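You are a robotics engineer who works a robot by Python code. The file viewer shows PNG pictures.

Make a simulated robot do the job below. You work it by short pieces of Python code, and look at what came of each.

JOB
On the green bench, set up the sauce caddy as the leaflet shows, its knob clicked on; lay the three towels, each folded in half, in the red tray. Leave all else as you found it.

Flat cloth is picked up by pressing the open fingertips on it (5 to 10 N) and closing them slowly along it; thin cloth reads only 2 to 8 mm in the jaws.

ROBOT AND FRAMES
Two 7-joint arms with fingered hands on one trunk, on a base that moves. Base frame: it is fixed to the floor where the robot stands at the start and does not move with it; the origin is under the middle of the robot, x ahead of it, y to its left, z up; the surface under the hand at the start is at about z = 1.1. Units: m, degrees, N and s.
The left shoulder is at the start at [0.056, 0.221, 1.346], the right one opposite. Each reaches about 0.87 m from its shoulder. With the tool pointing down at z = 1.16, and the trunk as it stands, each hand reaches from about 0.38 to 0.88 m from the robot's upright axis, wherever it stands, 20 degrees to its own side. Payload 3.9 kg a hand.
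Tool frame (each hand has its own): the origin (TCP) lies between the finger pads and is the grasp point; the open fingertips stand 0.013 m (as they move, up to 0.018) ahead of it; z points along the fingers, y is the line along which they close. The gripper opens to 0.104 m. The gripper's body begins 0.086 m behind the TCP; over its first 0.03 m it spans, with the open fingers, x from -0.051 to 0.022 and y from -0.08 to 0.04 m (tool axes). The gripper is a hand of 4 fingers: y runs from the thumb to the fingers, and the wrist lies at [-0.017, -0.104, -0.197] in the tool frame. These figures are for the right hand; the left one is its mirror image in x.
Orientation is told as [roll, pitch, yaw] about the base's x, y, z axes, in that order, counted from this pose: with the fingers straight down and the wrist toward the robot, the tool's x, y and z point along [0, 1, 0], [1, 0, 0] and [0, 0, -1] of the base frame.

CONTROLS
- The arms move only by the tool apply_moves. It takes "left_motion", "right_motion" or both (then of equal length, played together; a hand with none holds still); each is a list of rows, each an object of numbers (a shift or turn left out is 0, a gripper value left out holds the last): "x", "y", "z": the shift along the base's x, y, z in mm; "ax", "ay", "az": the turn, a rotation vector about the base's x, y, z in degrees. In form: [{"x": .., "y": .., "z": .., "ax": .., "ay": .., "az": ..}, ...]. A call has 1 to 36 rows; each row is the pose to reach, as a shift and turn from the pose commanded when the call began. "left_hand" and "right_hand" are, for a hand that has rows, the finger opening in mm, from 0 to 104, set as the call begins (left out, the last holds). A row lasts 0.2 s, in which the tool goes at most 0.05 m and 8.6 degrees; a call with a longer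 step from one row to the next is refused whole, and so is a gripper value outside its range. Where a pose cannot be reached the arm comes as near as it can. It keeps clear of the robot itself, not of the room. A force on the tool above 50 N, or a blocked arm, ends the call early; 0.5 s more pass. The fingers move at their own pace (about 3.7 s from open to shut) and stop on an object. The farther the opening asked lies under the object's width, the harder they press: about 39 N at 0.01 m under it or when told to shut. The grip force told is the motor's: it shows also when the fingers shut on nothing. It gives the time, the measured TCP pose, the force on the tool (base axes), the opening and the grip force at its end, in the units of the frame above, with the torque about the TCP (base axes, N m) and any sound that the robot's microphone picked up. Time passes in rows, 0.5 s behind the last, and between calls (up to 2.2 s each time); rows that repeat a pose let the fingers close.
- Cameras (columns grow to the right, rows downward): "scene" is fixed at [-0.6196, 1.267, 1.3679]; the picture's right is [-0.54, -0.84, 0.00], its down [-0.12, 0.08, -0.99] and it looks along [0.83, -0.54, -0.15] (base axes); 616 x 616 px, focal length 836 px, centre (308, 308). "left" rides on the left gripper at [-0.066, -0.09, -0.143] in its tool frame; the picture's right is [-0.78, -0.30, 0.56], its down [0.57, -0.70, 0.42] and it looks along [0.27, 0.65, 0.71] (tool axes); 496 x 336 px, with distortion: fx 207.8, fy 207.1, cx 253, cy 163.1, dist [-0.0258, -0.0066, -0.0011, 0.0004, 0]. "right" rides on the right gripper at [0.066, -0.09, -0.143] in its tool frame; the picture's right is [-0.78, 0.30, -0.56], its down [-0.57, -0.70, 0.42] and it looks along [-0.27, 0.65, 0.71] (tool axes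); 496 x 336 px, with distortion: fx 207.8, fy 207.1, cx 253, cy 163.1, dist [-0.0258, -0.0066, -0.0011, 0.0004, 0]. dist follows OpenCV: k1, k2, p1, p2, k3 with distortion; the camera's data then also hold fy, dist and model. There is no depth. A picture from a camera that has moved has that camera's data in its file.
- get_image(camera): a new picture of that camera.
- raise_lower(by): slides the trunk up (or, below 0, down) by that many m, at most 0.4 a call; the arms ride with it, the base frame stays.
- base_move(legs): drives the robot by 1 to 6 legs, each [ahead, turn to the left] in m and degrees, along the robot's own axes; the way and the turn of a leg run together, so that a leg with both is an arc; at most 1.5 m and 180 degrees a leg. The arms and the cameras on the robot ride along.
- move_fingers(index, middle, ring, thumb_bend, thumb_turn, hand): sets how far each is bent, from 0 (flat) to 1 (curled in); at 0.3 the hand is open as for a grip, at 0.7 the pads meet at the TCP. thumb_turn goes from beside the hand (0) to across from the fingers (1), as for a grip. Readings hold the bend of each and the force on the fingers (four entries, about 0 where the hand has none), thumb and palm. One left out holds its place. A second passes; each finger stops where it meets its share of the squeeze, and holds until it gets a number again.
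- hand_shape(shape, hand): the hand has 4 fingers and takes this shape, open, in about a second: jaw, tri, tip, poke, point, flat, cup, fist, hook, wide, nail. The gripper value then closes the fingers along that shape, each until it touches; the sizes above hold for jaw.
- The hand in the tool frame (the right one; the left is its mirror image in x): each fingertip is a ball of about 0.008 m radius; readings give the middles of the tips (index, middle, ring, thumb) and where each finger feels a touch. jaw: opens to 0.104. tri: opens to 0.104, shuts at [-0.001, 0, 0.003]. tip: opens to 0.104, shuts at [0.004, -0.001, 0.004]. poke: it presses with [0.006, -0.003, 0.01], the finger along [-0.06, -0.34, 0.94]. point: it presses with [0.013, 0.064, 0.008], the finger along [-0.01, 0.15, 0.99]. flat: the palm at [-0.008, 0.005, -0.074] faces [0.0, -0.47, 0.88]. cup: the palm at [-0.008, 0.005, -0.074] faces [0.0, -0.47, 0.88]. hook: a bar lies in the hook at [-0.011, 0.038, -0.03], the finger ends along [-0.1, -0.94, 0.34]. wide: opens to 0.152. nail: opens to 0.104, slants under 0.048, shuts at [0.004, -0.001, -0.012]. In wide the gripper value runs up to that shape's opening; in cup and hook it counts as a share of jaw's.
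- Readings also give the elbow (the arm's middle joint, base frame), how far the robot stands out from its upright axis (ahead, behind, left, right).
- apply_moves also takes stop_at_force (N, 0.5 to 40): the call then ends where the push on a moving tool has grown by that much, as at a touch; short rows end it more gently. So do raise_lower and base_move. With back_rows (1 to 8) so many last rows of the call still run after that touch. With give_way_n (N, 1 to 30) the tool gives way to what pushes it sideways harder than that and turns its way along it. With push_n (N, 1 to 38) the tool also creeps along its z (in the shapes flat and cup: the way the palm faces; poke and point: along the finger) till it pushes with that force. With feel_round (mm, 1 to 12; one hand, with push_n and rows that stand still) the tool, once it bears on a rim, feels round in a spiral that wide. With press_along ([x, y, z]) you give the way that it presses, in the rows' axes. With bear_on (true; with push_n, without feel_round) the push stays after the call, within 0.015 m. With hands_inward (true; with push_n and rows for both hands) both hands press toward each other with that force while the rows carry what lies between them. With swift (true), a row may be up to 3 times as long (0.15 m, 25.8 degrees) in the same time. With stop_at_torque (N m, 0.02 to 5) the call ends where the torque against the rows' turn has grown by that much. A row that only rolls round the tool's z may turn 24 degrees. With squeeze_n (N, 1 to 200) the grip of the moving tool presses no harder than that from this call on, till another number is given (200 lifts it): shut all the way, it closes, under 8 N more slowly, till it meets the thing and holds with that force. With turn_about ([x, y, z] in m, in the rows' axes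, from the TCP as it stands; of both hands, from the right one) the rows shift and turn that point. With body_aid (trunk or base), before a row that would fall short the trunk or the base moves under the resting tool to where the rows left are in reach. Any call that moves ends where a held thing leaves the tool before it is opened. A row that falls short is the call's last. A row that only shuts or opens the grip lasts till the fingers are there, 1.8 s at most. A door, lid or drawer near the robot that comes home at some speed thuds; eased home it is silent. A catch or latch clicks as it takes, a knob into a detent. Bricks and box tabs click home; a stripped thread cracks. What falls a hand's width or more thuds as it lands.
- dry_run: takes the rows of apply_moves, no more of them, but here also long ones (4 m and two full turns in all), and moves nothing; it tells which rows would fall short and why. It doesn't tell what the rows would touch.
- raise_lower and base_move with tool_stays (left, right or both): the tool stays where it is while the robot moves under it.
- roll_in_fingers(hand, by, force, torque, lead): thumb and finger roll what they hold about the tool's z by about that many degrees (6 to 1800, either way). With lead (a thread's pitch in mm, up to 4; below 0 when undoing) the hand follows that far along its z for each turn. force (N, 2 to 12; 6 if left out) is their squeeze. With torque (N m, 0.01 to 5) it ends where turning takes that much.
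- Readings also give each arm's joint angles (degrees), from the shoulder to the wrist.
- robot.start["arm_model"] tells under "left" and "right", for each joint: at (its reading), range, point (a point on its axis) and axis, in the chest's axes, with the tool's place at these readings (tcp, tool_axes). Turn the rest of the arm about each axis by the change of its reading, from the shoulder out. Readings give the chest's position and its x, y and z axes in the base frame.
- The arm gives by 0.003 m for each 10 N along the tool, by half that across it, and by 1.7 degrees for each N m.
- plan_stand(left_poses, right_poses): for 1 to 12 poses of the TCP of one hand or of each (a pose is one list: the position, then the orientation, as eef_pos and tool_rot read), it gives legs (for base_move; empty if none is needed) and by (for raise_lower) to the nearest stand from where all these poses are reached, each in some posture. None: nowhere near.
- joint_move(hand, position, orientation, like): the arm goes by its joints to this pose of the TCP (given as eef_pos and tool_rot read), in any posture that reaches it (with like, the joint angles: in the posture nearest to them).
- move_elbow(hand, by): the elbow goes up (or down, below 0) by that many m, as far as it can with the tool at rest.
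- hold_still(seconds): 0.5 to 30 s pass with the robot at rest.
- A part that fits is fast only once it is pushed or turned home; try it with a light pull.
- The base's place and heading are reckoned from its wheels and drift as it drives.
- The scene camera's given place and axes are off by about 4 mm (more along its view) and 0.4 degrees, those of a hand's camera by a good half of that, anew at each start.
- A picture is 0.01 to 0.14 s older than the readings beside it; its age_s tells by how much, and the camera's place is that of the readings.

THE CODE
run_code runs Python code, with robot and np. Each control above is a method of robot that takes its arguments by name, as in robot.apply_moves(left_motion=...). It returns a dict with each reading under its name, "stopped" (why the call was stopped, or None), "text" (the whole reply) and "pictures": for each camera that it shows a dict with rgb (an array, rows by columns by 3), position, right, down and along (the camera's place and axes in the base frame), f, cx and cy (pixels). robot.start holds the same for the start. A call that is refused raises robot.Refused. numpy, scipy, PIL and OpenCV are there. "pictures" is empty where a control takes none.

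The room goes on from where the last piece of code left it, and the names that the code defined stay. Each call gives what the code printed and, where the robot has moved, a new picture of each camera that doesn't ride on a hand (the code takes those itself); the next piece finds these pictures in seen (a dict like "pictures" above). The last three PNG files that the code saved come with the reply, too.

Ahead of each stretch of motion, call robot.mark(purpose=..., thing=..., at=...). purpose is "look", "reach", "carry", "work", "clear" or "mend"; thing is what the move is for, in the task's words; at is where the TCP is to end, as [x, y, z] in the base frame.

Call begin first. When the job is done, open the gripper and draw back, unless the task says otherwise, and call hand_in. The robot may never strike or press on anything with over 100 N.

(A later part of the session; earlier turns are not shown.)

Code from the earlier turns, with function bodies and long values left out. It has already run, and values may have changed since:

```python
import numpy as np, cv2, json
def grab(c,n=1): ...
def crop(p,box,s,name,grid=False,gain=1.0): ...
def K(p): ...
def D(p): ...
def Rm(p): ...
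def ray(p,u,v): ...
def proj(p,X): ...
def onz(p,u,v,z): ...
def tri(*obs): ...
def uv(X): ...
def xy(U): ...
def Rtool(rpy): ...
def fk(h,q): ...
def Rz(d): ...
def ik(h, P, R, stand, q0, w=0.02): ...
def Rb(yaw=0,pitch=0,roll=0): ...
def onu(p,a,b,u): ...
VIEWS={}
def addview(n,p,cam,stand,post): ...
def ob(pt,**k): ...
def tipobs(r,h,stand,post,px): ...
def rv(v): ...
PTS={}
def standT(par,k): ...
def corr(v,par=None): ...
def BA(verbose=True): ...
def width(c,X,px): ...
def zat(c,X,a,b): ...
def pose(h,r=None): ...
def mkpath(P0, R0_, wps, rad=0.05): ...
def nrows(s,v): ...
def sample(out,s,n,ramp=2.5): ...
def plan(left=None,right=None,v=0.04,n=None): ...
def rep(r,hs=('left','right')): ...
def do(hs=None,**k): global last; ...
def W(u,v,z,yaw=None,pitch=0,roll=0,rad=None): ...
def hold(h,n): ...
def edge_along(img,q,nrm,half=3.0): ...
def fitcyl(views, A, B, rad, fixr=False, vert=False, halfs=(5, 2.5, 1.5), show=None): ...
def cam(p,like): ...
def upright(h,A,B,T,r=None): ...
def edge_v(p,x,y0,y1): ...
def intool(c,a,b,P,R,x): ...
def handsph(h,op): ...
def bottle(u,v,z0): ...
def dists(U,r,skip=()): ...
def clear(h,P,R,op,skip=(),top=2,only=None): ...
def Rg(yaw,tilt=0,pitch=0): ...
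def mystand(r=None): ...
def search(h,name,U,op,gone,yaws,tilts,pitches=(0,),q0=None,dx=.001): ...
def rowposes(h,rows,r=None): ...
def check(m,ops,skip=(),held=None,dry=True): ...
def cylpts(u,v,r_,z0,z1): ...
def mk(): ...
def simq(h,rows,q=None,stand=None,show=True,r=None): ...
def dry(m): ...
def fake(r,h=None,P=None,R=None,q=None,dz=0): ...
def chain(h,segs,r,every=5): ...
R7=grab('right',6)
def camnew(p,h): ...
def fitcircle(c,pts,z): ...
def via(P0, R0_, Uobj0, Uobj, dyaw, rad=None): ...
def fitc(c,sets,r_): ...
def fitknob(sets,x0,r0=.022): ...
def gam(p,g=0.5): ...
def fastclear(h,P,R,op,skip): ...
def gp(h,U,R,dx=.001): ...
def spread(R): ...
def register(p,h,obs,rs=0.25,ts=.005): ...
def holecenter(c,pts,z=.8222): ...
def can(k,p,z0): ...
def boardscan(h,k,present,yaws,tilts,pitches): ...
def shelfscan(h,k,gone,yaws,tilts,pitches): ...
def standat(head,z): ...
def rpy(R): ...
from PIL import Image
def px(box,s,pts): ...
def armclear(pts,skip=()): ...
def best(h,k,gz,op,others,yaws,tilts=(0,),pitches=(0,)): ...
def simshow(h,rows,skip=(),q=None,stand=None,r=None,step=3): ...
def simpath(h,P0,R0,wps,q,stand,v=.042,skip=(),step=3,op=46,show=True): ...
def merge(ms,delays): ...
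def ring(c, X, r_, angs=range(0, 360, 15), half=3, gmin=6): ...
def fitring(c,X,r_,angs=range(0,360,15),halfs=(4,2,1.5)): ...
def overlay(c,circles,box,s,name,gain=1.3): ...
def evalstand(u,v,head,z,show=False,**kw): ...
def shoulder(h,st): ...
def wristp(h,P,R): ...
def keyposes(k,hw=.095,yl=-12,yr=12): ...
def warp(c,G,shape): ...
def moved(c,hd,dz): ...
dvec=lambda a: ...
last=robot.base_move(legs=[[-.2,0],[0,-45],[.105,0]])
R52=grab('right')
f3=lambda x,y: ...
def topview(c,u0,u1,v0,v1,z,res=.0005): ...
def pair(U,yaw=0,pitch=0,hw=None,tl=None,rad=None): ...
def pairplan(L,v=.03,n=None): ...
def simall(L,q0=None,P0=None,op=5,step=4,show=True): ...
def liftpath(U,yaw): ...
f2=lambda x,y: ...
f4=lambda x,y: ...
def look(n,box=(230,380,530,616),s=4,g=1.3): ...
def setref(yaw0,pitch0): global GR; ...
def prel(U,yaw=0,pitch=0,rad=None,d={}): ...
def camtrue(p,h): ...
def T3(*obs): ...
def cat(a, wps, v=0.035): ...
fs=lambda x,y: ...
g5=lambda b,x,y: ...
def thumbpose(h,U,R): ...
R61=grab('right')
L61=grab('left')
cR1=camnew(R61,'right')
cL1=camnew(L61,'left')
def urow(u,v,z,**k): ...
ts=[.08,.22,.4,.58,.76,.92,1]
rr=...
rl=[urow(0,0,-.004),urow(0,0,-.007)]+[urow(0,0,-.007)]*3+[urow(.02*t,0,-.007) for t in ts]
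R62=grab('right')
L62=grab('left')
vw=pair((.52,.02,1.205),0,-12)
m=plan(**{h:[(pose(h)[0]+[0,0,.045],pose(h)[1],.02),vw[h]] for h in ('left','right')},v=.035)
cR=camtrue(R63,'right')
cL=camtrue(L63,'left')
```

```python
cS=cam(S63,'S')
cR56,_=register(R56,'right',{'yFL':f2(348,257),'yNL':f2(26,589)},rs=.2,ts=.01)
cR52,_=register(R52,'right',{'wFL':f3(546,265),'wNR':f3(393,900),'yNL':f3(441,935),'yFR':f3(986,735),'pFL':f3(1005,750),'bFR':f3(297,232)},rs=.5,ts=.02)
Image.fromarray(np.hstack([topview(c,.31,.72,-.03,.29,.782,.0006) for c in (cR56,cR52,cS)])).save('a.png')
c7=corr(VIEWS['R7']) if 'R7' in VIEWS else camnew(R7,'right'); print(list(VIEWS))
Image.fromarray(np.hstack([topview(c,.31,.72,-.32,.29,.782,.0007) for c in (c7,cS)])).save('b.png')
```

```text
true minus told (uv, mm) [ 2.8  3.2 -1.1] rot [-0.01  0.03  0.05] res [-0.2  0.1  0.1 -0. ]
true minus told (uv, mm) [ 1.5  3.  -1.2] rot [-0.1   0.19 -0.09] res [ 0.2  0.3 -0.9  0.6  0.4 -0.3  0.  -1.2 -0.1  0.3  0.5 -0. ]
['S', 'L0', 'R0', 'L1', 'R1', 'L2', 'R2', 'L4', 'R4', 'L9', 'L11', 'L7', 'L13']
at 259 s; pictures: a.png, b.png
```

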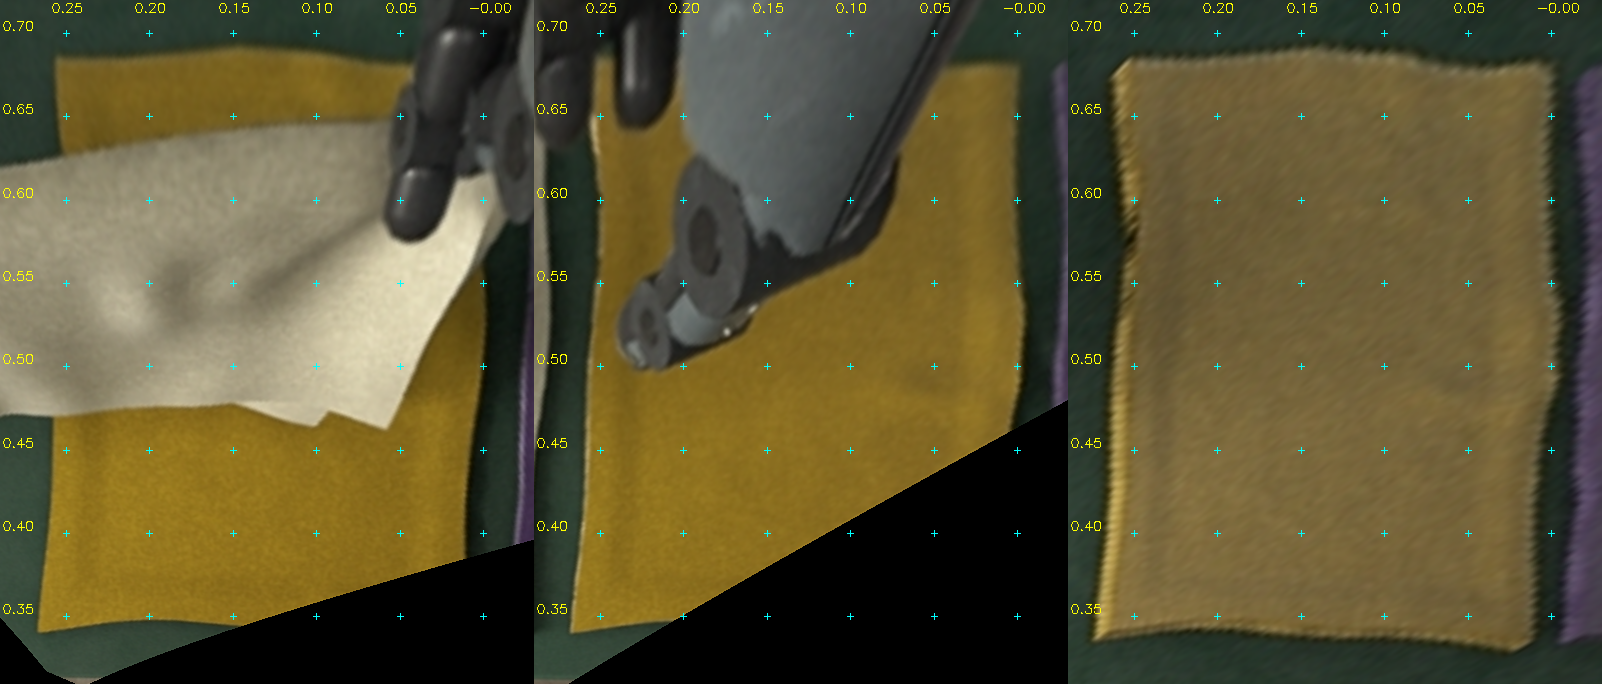

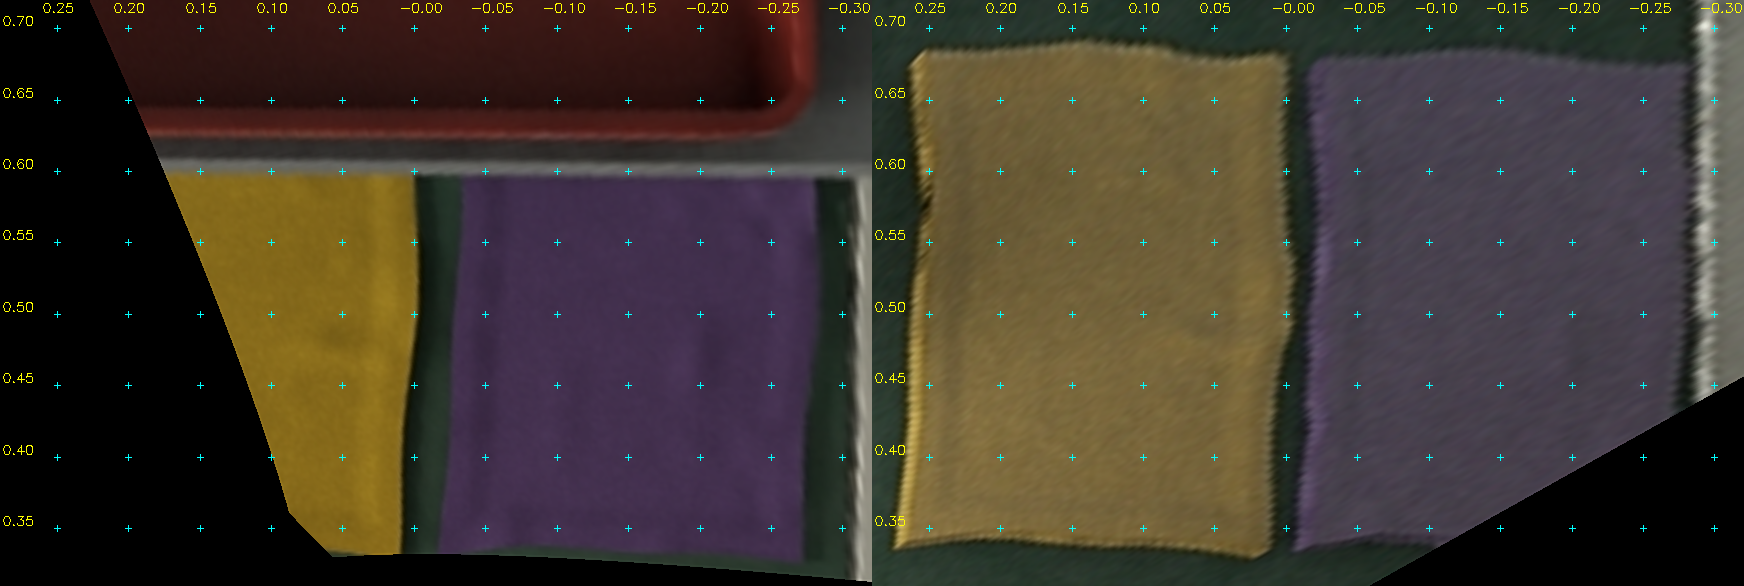

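```python
UY=(.5105,.129); OFS={'left':xy([-.001,.0015,0]),'right':xy([.001,.002,0])}
hov=pair((*UY,.80),-1.6,-1)
app=[pair((.44,.085,1.17),-.5,-7,rad=.05),pair((.44,.125,.97),-1.2,-3,rad=.06),pair((UY[0]-.003,UY[1],.85),-1.6,-1,rad=.04),hov]
m=pairplan(app,v=.04); check(m,{'left':42,'right':42}); simall(app,op=42,step=2)
```

```text
left 15 rows; clearance [(13, 19.9, 'bench', 'ring'), (14, 12.2, 'bench', 'ring')]
right 15 rows; clearance [(13, 19.9, 'bench', 'ring'), (14, 12.2, 'bench', 'ring')]
hand-hand min 0.023
every row is in reach
left
    (0, [93, 52, -69, 118, 56, -90, 90], 0.0, [0.31, 0.48, 1.31], (226, 'trayF'), (56.1, 'trayF', 'thumb'), [0.518, 0.122, 1.201])
    (2, [85, 60, -62, 131, 58, -94, 91], 0.0, [0.29, 0.53, 1.28], (242, 'trayF'), (43.0, 'trayF', 'index'), [0.468, 0.161, 1.179])
    (4, [75, 67, -65, 140, 52, -90, 94], 0.0, [0.27, 0.56, 1.26], (218, 'trayF'), (48.4, 'shelf', 'middle'), [0.442, 0.193, 1.111])
    (6, [65, 67, -72, 140, 38, -84, 95], 0.0, [0.25, 0.58, 1.22], (181, 'trayF'), (33.3, 'shelf', 'middle'), [0.443, 0.21, 1.028])
    (8, [56, 65, -77, 132, 27, -76, 94], 0.0, [0.24, 0.58, 1.18], (141, 'shelf'), (56.0, 'shelf', 'middle'), [0.459, 0.221, 0.947])
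    (10, [53, 58, -80, 117, 22, -67, 92], 0.0, [0.25, 0.56, 1.14], (94, 'shelf'), (77.5, 'shelf', 'wrist'), [0.498, 0.225, 0.873])
    (12, [49, 52, -83, 105, 17, -60, 93], 0.0, [0.25, 0.54, 1.11], (96, 'shelf'), (20.6, 'bench', 'ring'), [0.514, 0.225, 0.808])
    (13, [49, 51, -83, 104, 16, -59, 93], 0.0, [0.25, 0.54, 1.11], (100, 'shelf'), (12.2, 'bench', 'ring'), [0.514, 0.225, 0.8])
   rows 14 worst arm ((87, 'shelf'), 11) hand ((12.2, 'bench', 'ring'), 13) max err 0.0 j6 -94 j4 140
right
    (0, [48, 60, -21, 123, 51, -89, 49], 0.0, [0.17, -0.29, 1.16], (220, 'trayF'), (57.0, 'trayF', 'ring'), [0.515, -0.075, 1.2])
    (2, [46, 55, -21, 133, 49, -99, 55], 0.0, [0.17, -0.28, 1.14], (232, 'trayF'), (43.2, 'trayF', 'ring'), [0.465, -0.036, 1.179])
    (4, [38, 50, -28, 138, 39, -100, 60], 0.0, [0.16, -0.27, 1.1], (213, 'trayF'), (32.3, 'trayF', 'middle'), [0.438, -0.003, 1.111])
    (6, [31, 48, -38, 136, 27, -93, 61], 0.0, [0.14, -0.26, 1.07], (170, 'trayF'), (39.0, 'shelf', 'middle'), [0.437, 0.013, 1.029])
    (8, [27, 44, -46, 127, 17, -84, 62], 0.0, [0.12, -0.25, 1.04], (135, 'trayF'), (60.9, 'shelf', 'middle'), [0.452, 0.025, 0.948])
    (10, [28, 39, -50, 112, 14, -74, 61], 0.0, [0.13, -0.23, 1.02], (96, 'trayF'), (79.6, 'trayF', 'wrist'), [0.491, 0.028, 0.873])
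    (12, [27, 35, -54, 100, 10, -65, 62], 0.0, [0.13, -0.21, 1.01], (103, 'shelf'), (20.6, 'bench', 'ring'), [0.506, 0.029, 0.808])
    (13, [27, 35, -54, 99, 9, -63, 62], 0.0, [0.13, -0.21, 1.01], (107, 'shelf'), (12.2, 'bench', 'ring'), [0.507, 0.029, 0.8])
   rows 14 worst arm ((95, 'shelf'), 11) hand ((12.2, 'bench', 'ring'), 13) max err 0.0 j6 -103 j4 138
at 259 s; pictures: scene
```

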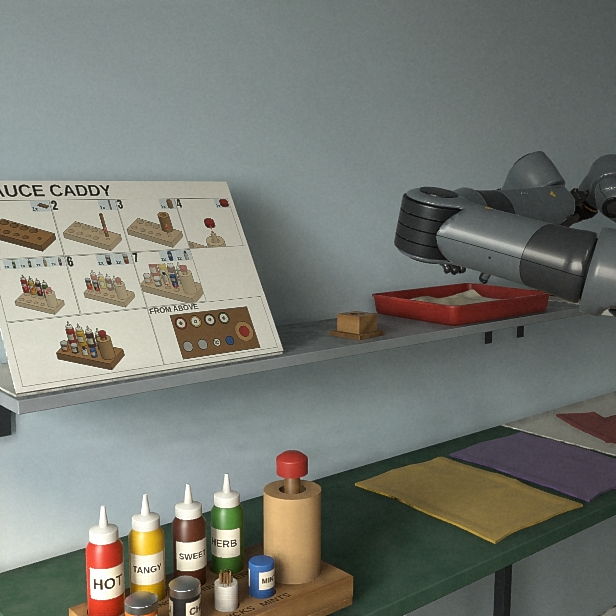

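```python
app=[pair((.446,.085,1.17),-.5,-7,rad=.05),pair((.446,.125,.97),-1.2,-3,rad=.06),pair((UY[0]-.003,UY[1],.85),-1.6,-1,rad=.04),hov]
m=pairplan(app,v=.04)
robot.mark(purpose='reach',thing='yellow towel',at=hov['right'][0].tolist())
do(**m)
look(64,box=(340,400,616,580),s=4,g=1.5)
```

```text
t 262.8 stopped: None
left joints allow a turn about the tool's z of: [160.0, -50.0]
right joints allow a turn about the tool's z of: [40.0, -150.0]
left uv [0.5143 0.2259 0.7996] rot [-1.5, -1.0, 5.7] F [0.0, 0.1, 0.0] T [-0.02, -0.01, 0.0] gap 0.0422 grip 0.0 ff [0.0, 0.0, 0.0, 0.0, 0.1, 0.0]
   q [54.7, 52.1, -90.5, 104.3, 17.6, -57.4, 98.2] elbow [0.26 0.54 1.13] tips [[-0.0093, 0.0282, 0.0041], [0.011, 0.0293, 0.0042], [0.0319, 0.0288, 0.0004], [-0.0003, -0.0302, 0.003]]
right uv [0.5061 0.029  0.8   ] rot [1.5, -1.0, 6.0] F [0.2, 0.3, 0.0] T [-0.04, 0.04, -0.01] gap 0.042 grip 0.0 ff [0.0, 0.1, 0.0, 0.0, 0.0, 0.1]
   q [31.5, 39.6, -60.7, 99.7, 12.2, -61.6, 68.2] elbow [ 0.14 -0.23  1.03] tips [[0.0096, 0.0281, 0.0045], [-0.0111, 0.0282, 0.0044], [-0.0321, 0.029, -0.0002], [0.0003, -0.0293, 0.0033]]
chest [-0.0837, 0.1551, 1.2221]
at 263 s; pictures: scene, a.png, b.png, c.png
```

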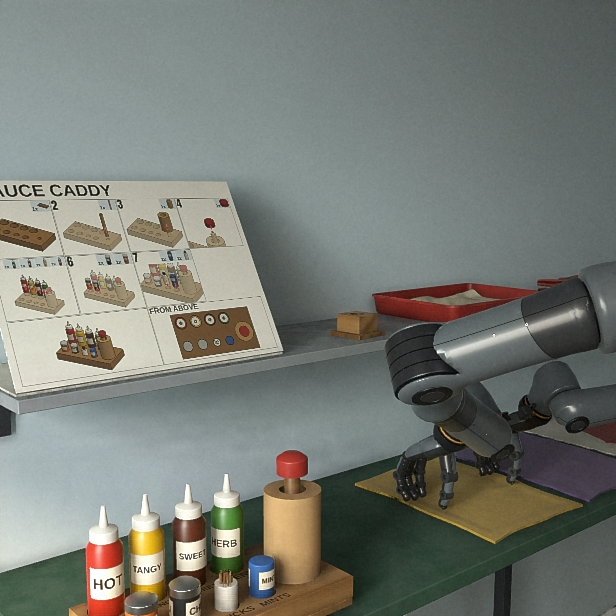

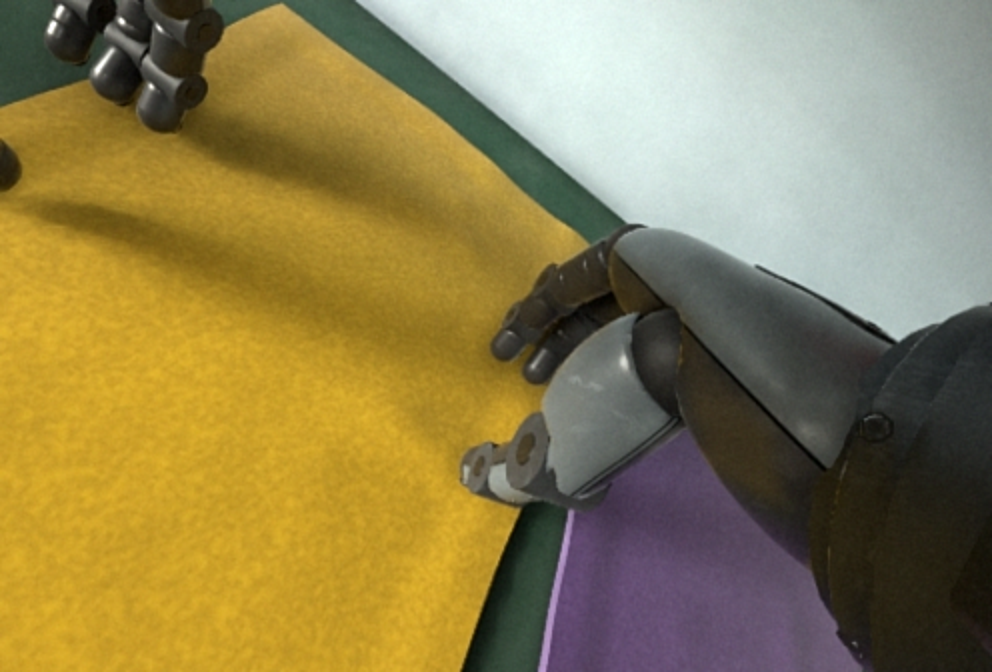

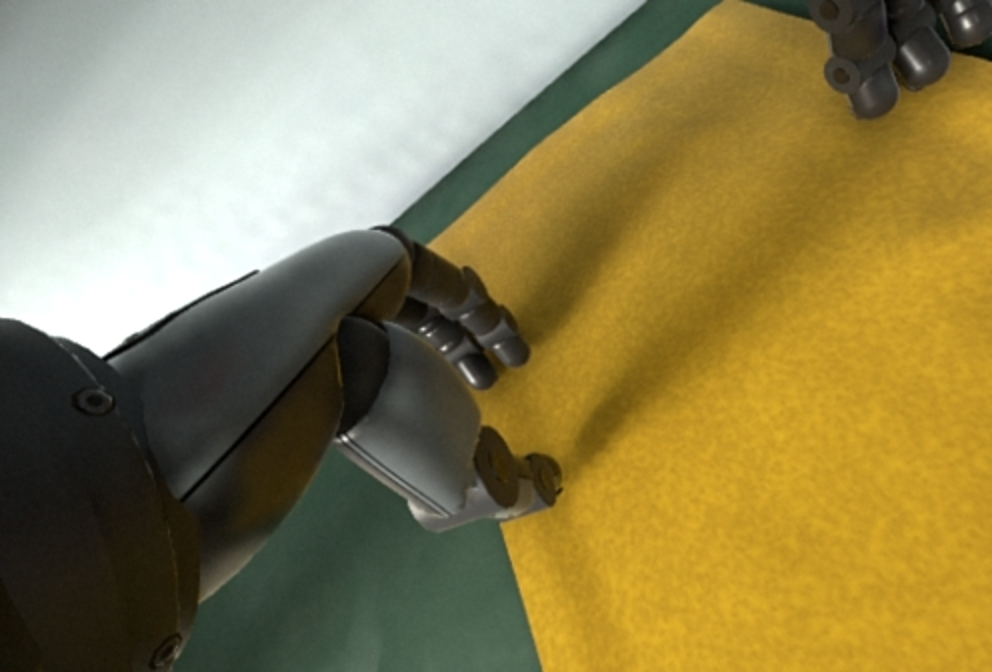

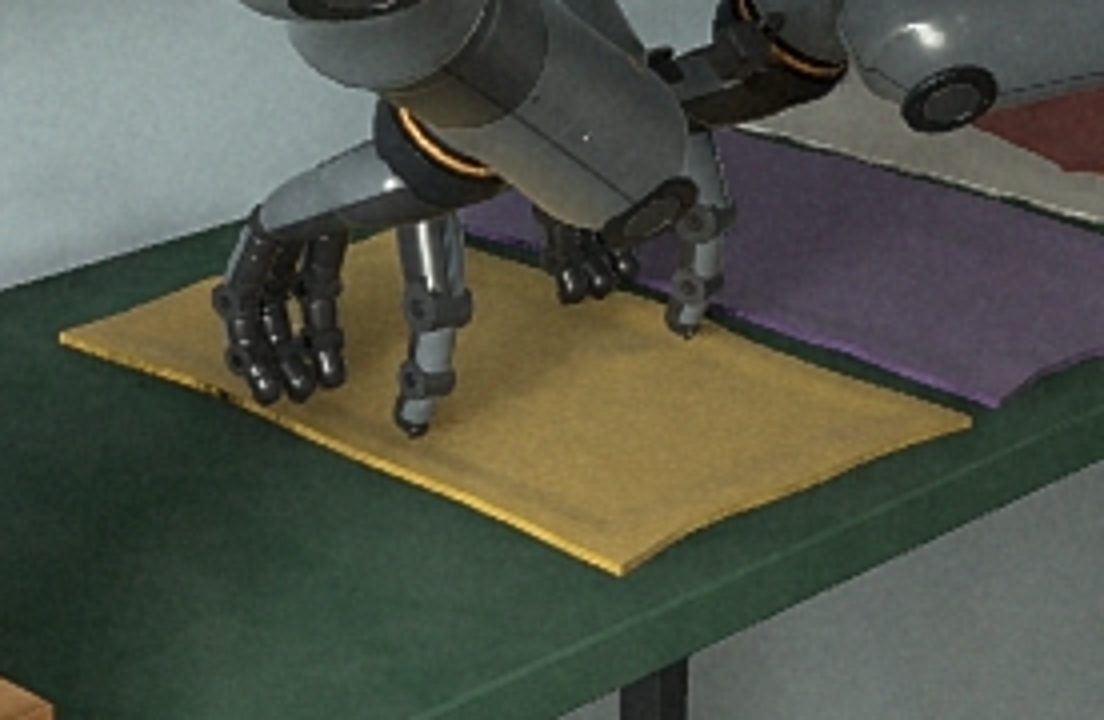

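```python
_,oR=register(R64,'right',{'yFL':f2(283,4)},rs=.15,ts=.01); _,oL=register(L64,'left',{'yFR':f2(729,-2)},rs=.15,ts=.01)
cS=cam(S64,'S')
def tipoverlay(S_,box,s,name):
    c=cam(S_,'S'); im=np.array(Image.fromarray(np.clip(c['rgb']*1.5,0,255).astype(np.uint8)).crop(box).resize((int((box[2]-box[0])*s),int((box[3]-box[1])*s)),Image.BICUBIC))
    for h in ('left','right'):
        P,R=pose(h)
        for t in last[h+'_fingertips']:
            X=P+R@np.array(t)+OFS[h]; q=(proj(c,X)+.5-box[:2])*s; rr=.0085*c['f']/((X-c['position'])@c['along'])*s; cv2.circle(im,(int(q[0]),int(q[1])),int(rr),(0,255,0),1)
    for k,X in PTS.items():
        if k[0] in 'yp' and k[1] in 'FN': q=(proj(c,X)+.5-box[:2])*s; cv2.drawMarker(im,(int(q[0]),int(q[1])),(0,255,255),cv2.MARKER_CROSS,10)
    Image.fromarray(im).save(name)
tipoverlay(S64,(345,450,595,550),6,'a.png')
for h in ('left','right'):
    P,R=pose(h); T=np.array([uv(P+R@np.array(t)+OFS[h]) for t in last[h+'_fingertips']]); print(h,'mid u',((T[0,0]+T[1,0])/2+T[3,0])/2,T.round(4).tolist())
```

```text
true minus told (uv, mm) [2.2 1.8 0.3] rot [ 0.01 -0.01  0.  ] res [ 0. -0.]
true minus told (uv, mm) [-4.3  5.8 -0.6] rot [0.01 0.02 0.  ] res [0. 0.]
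left mid u 0.5126273014272792 [[0.5413, 0.2172, 0.7962], [0.543, 0.2375, 0.7956], [0.543, 0.2585, 0.7989], [0.4831, 0.228, 0.7961]]
right mid u 0.5066344092290362 [[0.5355, 0.04, 0.7962], [0.5351, 0.0193, 0.7958], [0.5354, -0.0018, 0.7999], [0.4779, 0.0321, 0.7962]]
at 263 s; pictures: a.png
```

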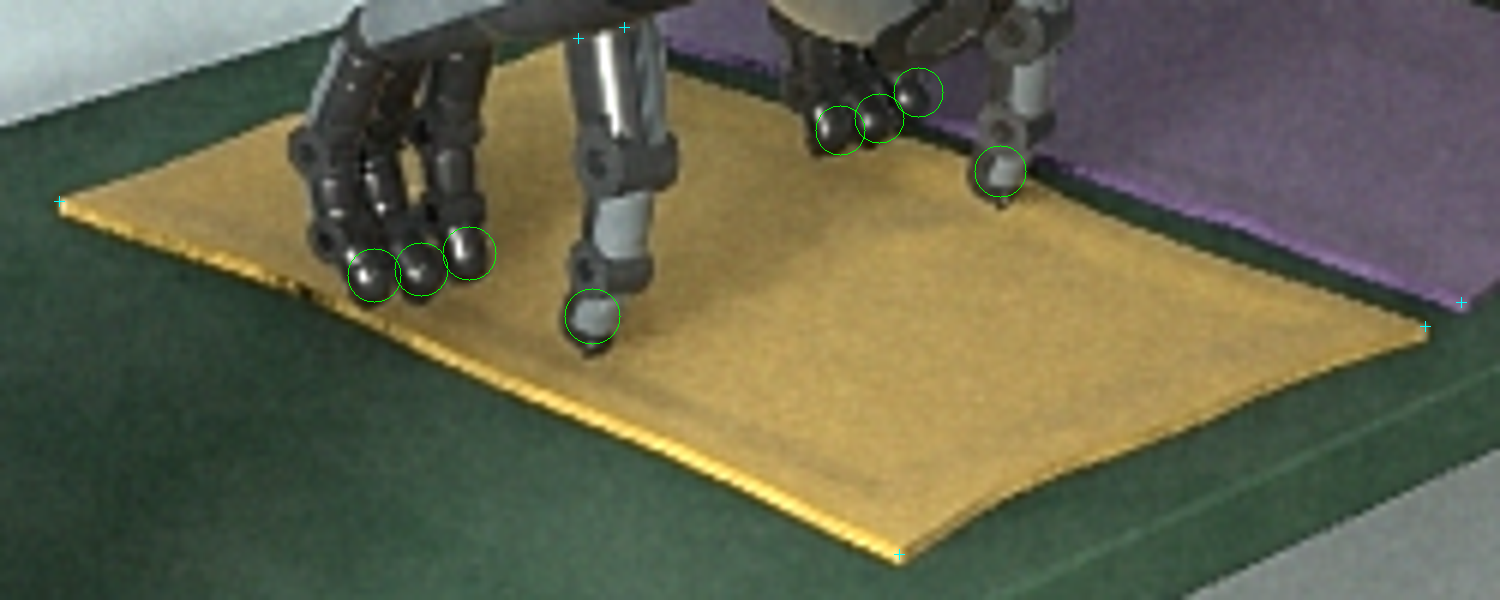

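```python
rl=[urow(0,0,-.004)]+[urow(0,0,-.006)]*4; rr=[urow(.001,0,-.004)]+[urow(.001,0,-.006)]*4
robot.mark(purpose='work',thing='yellow towel',at=(pose('right')[0]+[0,0,-.006]).tolist())
do(left_motion=rl,right_motion=rr,push_n=6)
do(**hold('left',2),**hold('right',2),left_hand=0,right_hand=0,push_n=6)
look(65,box=(340,400,616,580),s=4,g=1.5)
```

```text
t 264.3 stopped: None
left joints allow a turn about the tool's z of: [160.0, -50.0]
right joints allow a turn about the tool's z of: [40.0, -140.0]
left uv [0.5141 0.2256 0.7956] rot [-1.4, -1.2, 5.8] F [-1.2, 2.2, 5.1] T [0.02, -0.06, -0.05] gap 0.0414 grip 0.1 ff [0.0, 0.0, 0.1, 0.0, 0.1, 0.1]
   q [54.2, 51.4, -90.4, 103.2, 17.1, -57.0, 98.2] elbow [0.26 0.54 1.13] tips [[-0.0094, 0.0288, 0.0039], [0.0119, 0.0281, 0.004], [0.0319, 0.0288, 0.0004], [-0.0003, -0.0302, 0.003]]
right uv [0.507  0.0287 0.7943] rot [1.5, -1.2, 6.0] F [-0.5, -2.5, 6.7] T [-0.05, 0.07, -0.02] gap 0.0418 grip 0.1 ff [0.1, 0.0, 0.0, 0.0, 0.0, 0.1]
   q [31.4, 38.9, -60.8, 98.3, 11.6, -60.7, 68.2] elbow [ 0.14 -0.22  1.03] tips [[0.0096, 0.0281, 0.0045], [-0.0111, 0.0282, 0.0044], [-0.0321, 0.029, -0.0002], [-0.0008, -0.0302, 0.0032]]
chest [-0.0859, 0.1552, 1.2219]
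t 267.2 stopped: None
left joints allow a turn about the tool's z of: [160.0, -50.0]
right joints allow a turn about the tool's z of: [40.0, -60.0]
left uv [0.5148 0.2249 0.7928] rot [-1.4, -1.4, 5.7] F [1.7, -0.8, 6.9] T [0.08, -0.05, 0.0] gap 0.0036 grip 38.6 ff [0.0, 0.1, 0.1, 0.0, 0.0, 0.0]
   q [53.8, 51.1, -90.4, 102.7, 16.4, -56.8, 98.4] elbow [0.26 0.53 1.12] tips [[-0.0064, -0.0101, -0.0002], [0.0107, 0.0105, 0.0022], [0.0289, 0.0013, 0.0013], [0.0037, 0.0031, -0.006]]
right uv [0.5077 0.0313 0.7936] rot [1.7, -1.3, 6.1] F [-0.3, 1.7, 6.3] T [0.02, 0.02, 0.01] gap 0.0 grip 39.0 ff [0.1, 0.1, 0.0, 0.0, 0.0, 0.1]
   q [31.3, 38.7, -60.9, 98.1, 11.5, -60.4, 68.3] elbow [ 0.14 -0.22  1.03] tips [[0.0064, 0.0007, 0.0034], [-0.0103, 0.0033, 0.0005], [-0.029, 0.0012, 0.0], [-0.0018, -0.0106, 0.0009]]
chest [-0.0854, 0.1554, 1.222]
at 267 s; pictures: scene, a.png, b.png, c.png
```

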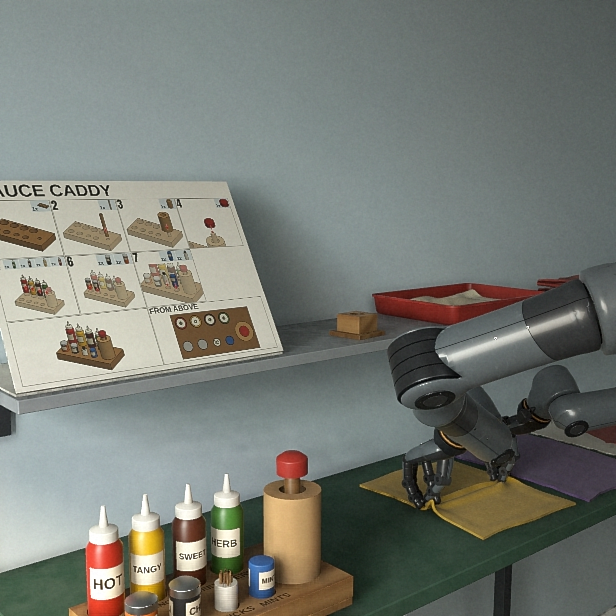

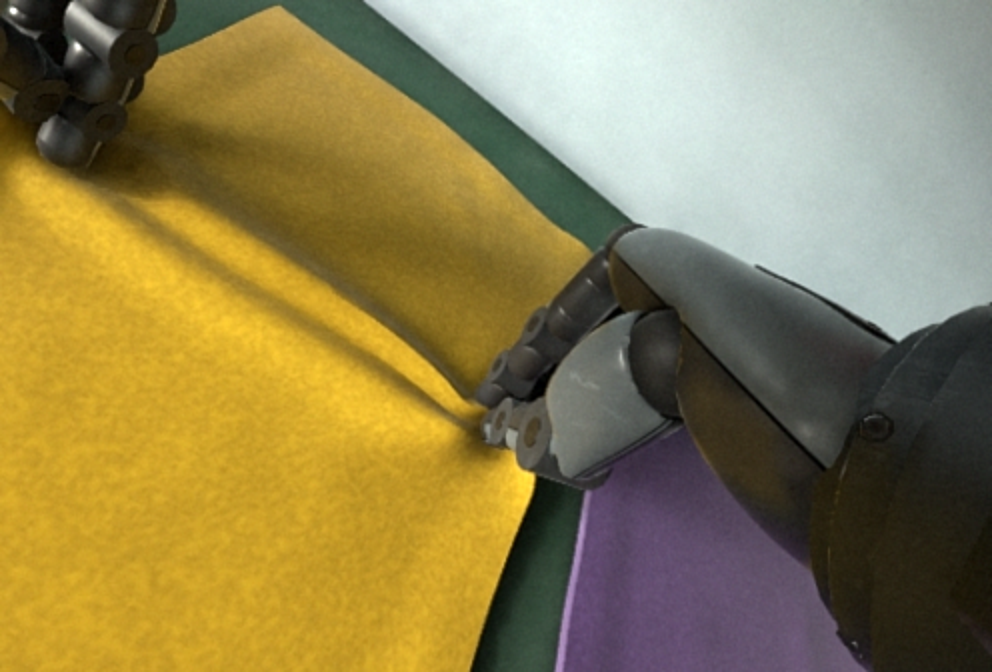

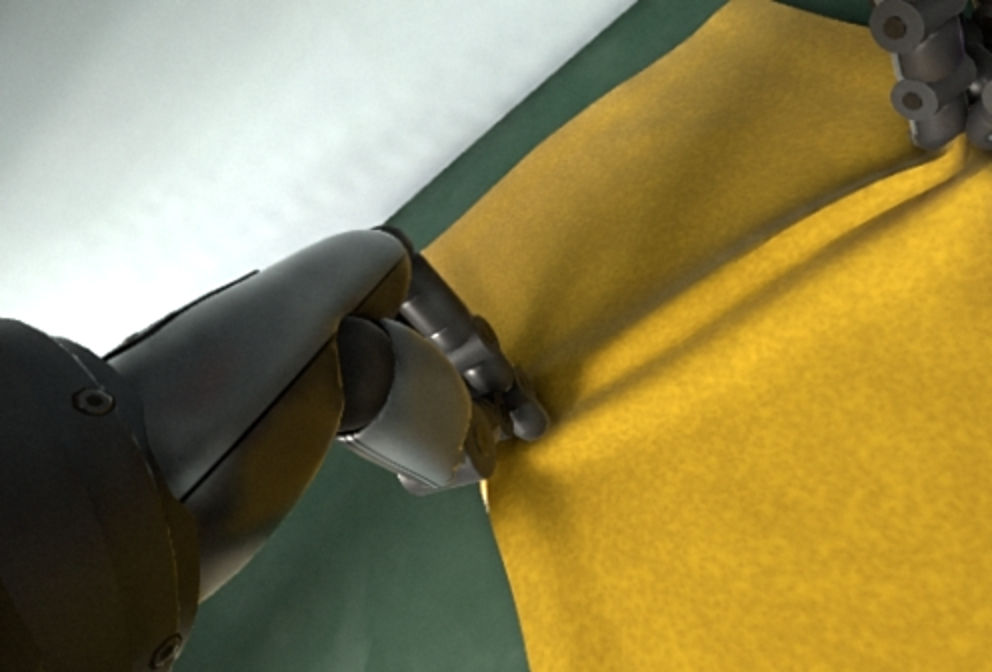

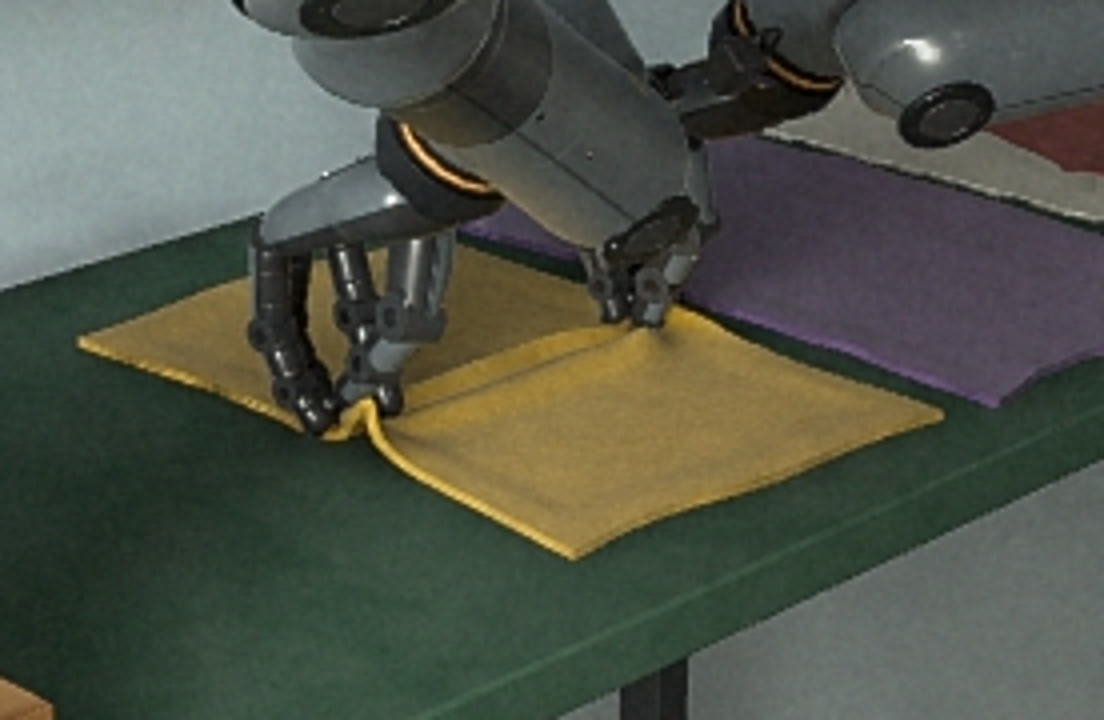

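```python
setref(-1.6,-1.3)
c_=uv(GR['c'])
L1_=[prel((c_[0]-.004,c_[1],.85),-1.6,-1.5,rad=.03),prel((.462,.125,.99),-1,-4)]
m=pairplan(L1_,v=.024); check(m,{'left':8,'right':8},dry=False)
robot.mark(purpose='carry',thing='yellow towel',at=L1_[-1]['right'][0].tolist())
do(**m)
look(66,box=(380,360,600,560),s=5,g=1.3)
```

```text
ref [0.5112 0.1298 0.7932] span [ 0.0051  0.1931 -0.0008]
left 11 rows; clearance [(0, 9.6, 'bench', 'ring'), (1, 23.8, 'bench', 'ring')]
right 11 rows; clearance [(0, 10.2, 'bench', 'ring'), (1, 24.4, 'bench', 'ring')]
hand-hand min 0.021
t 268.3 stopped: stopped in row 4 (left hand): the held thing left the tool; the commanded pose is now the measured one
left joints allow a turn about the tool's z of: [60.0, -50.0]
right joints allow a turn about the tool's z of: [40.0, -220.0]
stopped in row 4 (left hand): the held thing left the tool; the commanded pose is now the measured one
left uv [0.5074 0.2254 0.8443] rot [-1.5, -1.1, 5.8] F [-0.3, -0.4, 0.0] T [0.04, -0.04, 0.03] gap 0.0 grip 0.0 ff [0.0, 0.1, 0.1, 0.0, 0.1, 0.0]
   q [57.3, 56.3, -88.3, 111.9, 21.7, -61.6, 96.5] elbow [0.26 0.55 1.15] tips [[-0.0061, -0.004, -0.0001], [0.0122, 0.0092, 0.0048], [0.0289, 0.0013, 0.0013], [0.0038, 0.0005, -0.0016]]
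right uv [0.5015 0.0289 0.8457] rot [1.5, -1.2, 5.9] F [0.1, 0.1, -0.4] T [0.02, -0.01, 0.02] gap 0.0 grip 39.5 ff [0.0, 0.0, 0.0, 0.0, 0.0, 0.0]
   q [32.4, 42.0, -57.5, 106.9, 15.5, -67.6, 66.6] elbow [ 0.14 -0.24  1.04] tips [[0.0064, 0.0007, 0.0034], [-0.0112, 0.0038, 0.0012], [-0.029, 0.0012, 0.0], [-0.0016, -0.0104, 0.0013]]
chest [-0.0844, 0.1551, 1.2215]
at 269 s; pictures: scene, a.png, b.png, c.png
```

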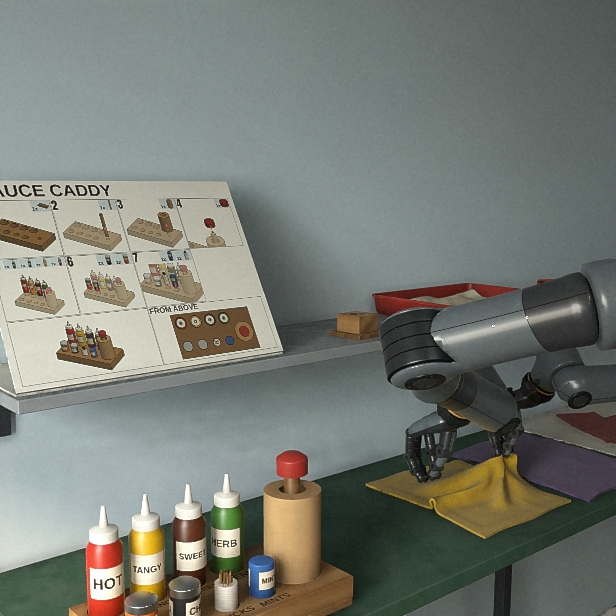

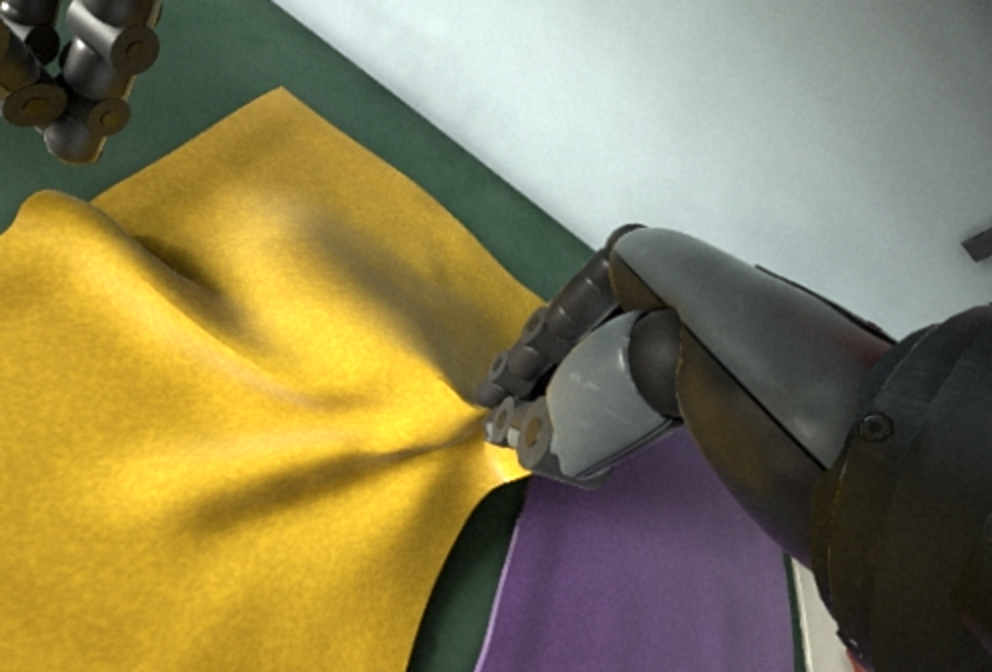

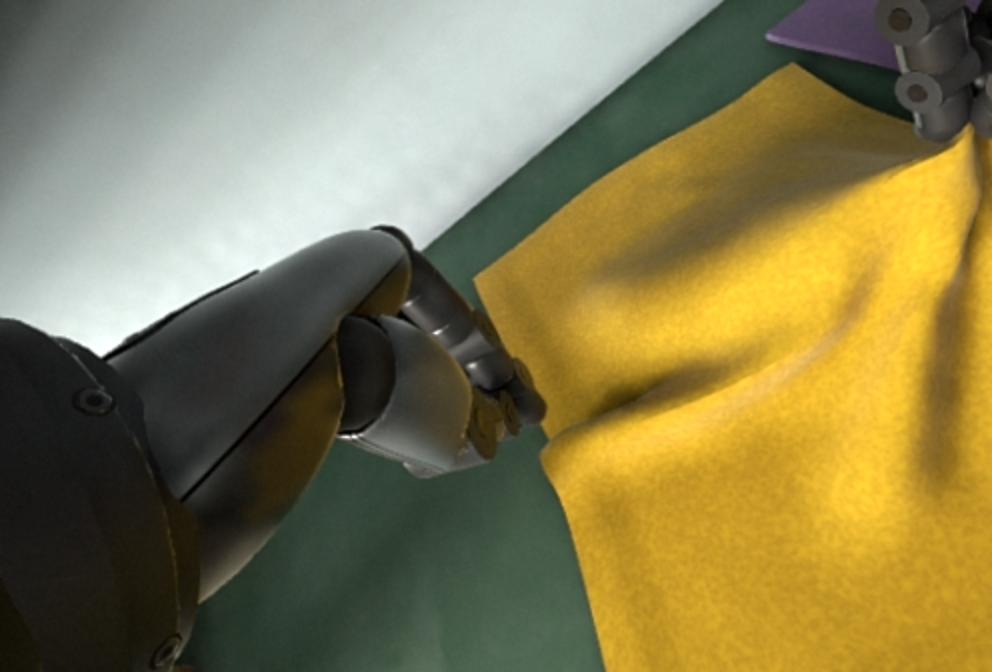

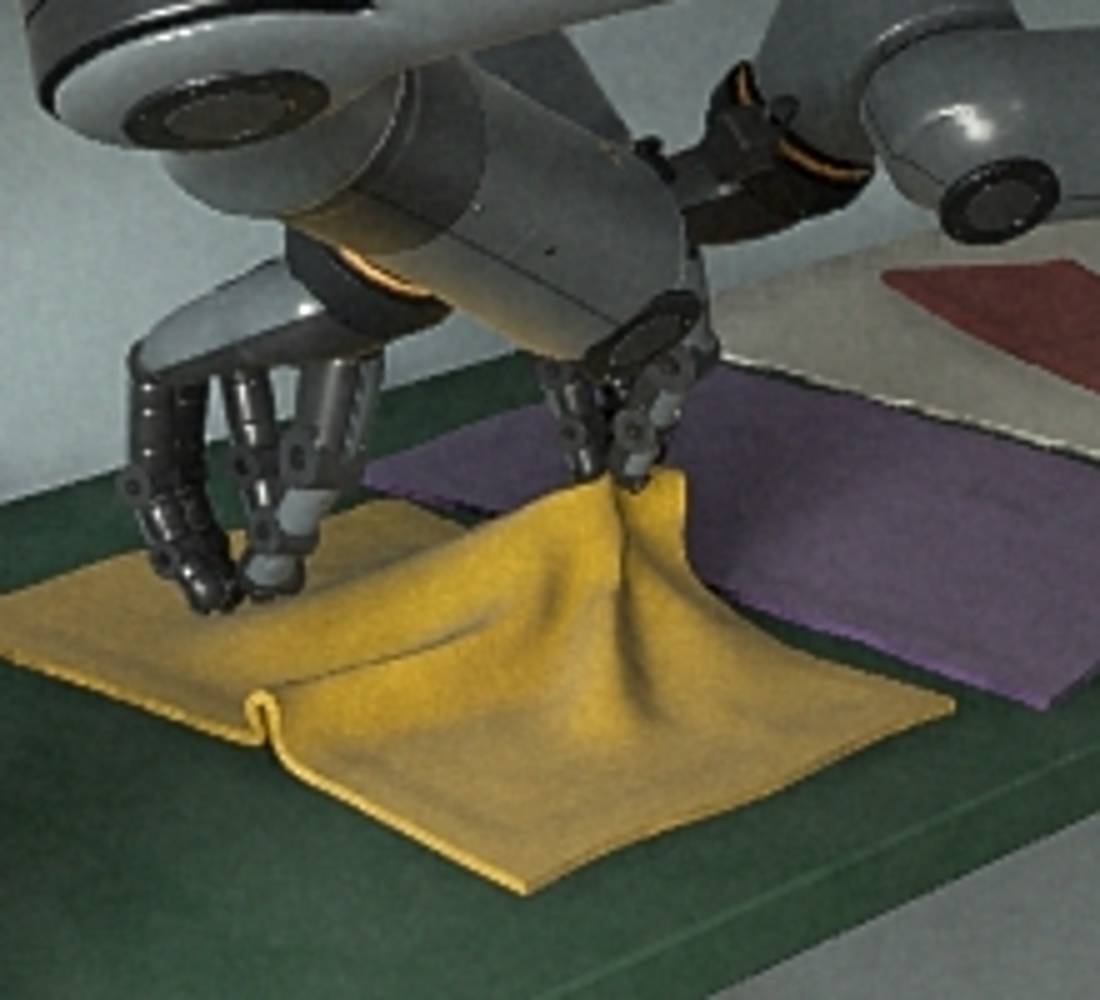

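```python
cS5=cam(S65,'S'); cS4=cam(S64,'S'); cS6=cam(S66,'S'); f4=lambda x,y:(340+x/4-.5,400+y/4-.5); f5=lambda x,y:(380+x/5-.5,360+y/5-.5)
print('flat   NL,NR,FL',[uv(onz(cS4,*f4(*p),.783)).round(4).tolist() for p in ((620,568),(972,419),(59,334))])
print('pinched NL,NR,FL',[uv(onz(cS5,*f4(*p),.783)).round(4).tolist() for p in ((574,553),(944,411),(77,339))])
cL5=camtrue(L65,'left'); cL4=camtrue(L64,'left'); cL6=camtrue(L66,'left'); cR6=camtrue(R66,'right')
print('FR flat/pinched',uv(onz(cL4,*f2(729,-2),.783)),uv(onz(cL5,*f2(748,-8),.783)))
print('now NL,NR',[uv(onz(cS6,*f5(*p),.783)).round(4).tolist() for p in ((526,887),(955,702))],'FL',T3((cR6,f2(282,87)),(cL6,f2(473,277))),uv(onz(cS6,366.5,484,.783)),'FR',uv(onz(cL6,*f2(792,63),.783)))
print('ridge top at left edge',T3((cS6,f5(260,690)),(cR6,f2(45,190)),(cL6,f2(540,457))))
print('ridge feet',[uv(onz(cS6,*f5(*p),.781)).round(4).tolist() for p in ((255,742),(300,772))])
Image.fromarray(np.hstack([topview(c,.33,.70,-.03,.29,z,.0006) for c,z in ((cL6,.80),(cR6,.80),(cS6,.80))])).save('a.png')
crop(S66,(400,470,470,530),14,'b.png',grid=10,gain=1.2)
```

```text
flat   NL,NR,FL [[0.3396, 0.2696, 0.783], [0.333, 0.0161, 0.783], [0.682, 0.2575, 0.783]]
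pinched NL,NR,FL [[0.3609, 0.2721, 0.783], [0.3466, 0.0172, 0.783], [0.6714, 0.2556, 0.783]]
FR flat/pinched [ 0.6828 -0.0026  0.783 ] [ 0.6657 -0.0038  0.783 ]
now NL,NR [[0.3611, 0.2672, 0.783], [0.3589, 0.014, 0.783]] FL (array([0.6627, 0.2377, 0.7891]), [2.0, 1.7]) [0.6626 0.2432 0.783 ] FR [ 0.6431 -0.0136  0.783 ]
ridge top at left edge (array([0.5017, 0.2388, 0.8022]), [0.0, 2.5, 2.2])
ridge feet [[0.5051, 0.2367, 0.781], [0.4764, 0.2456, 0.781]]
at 269 s; pictures: a.png, b.png
```

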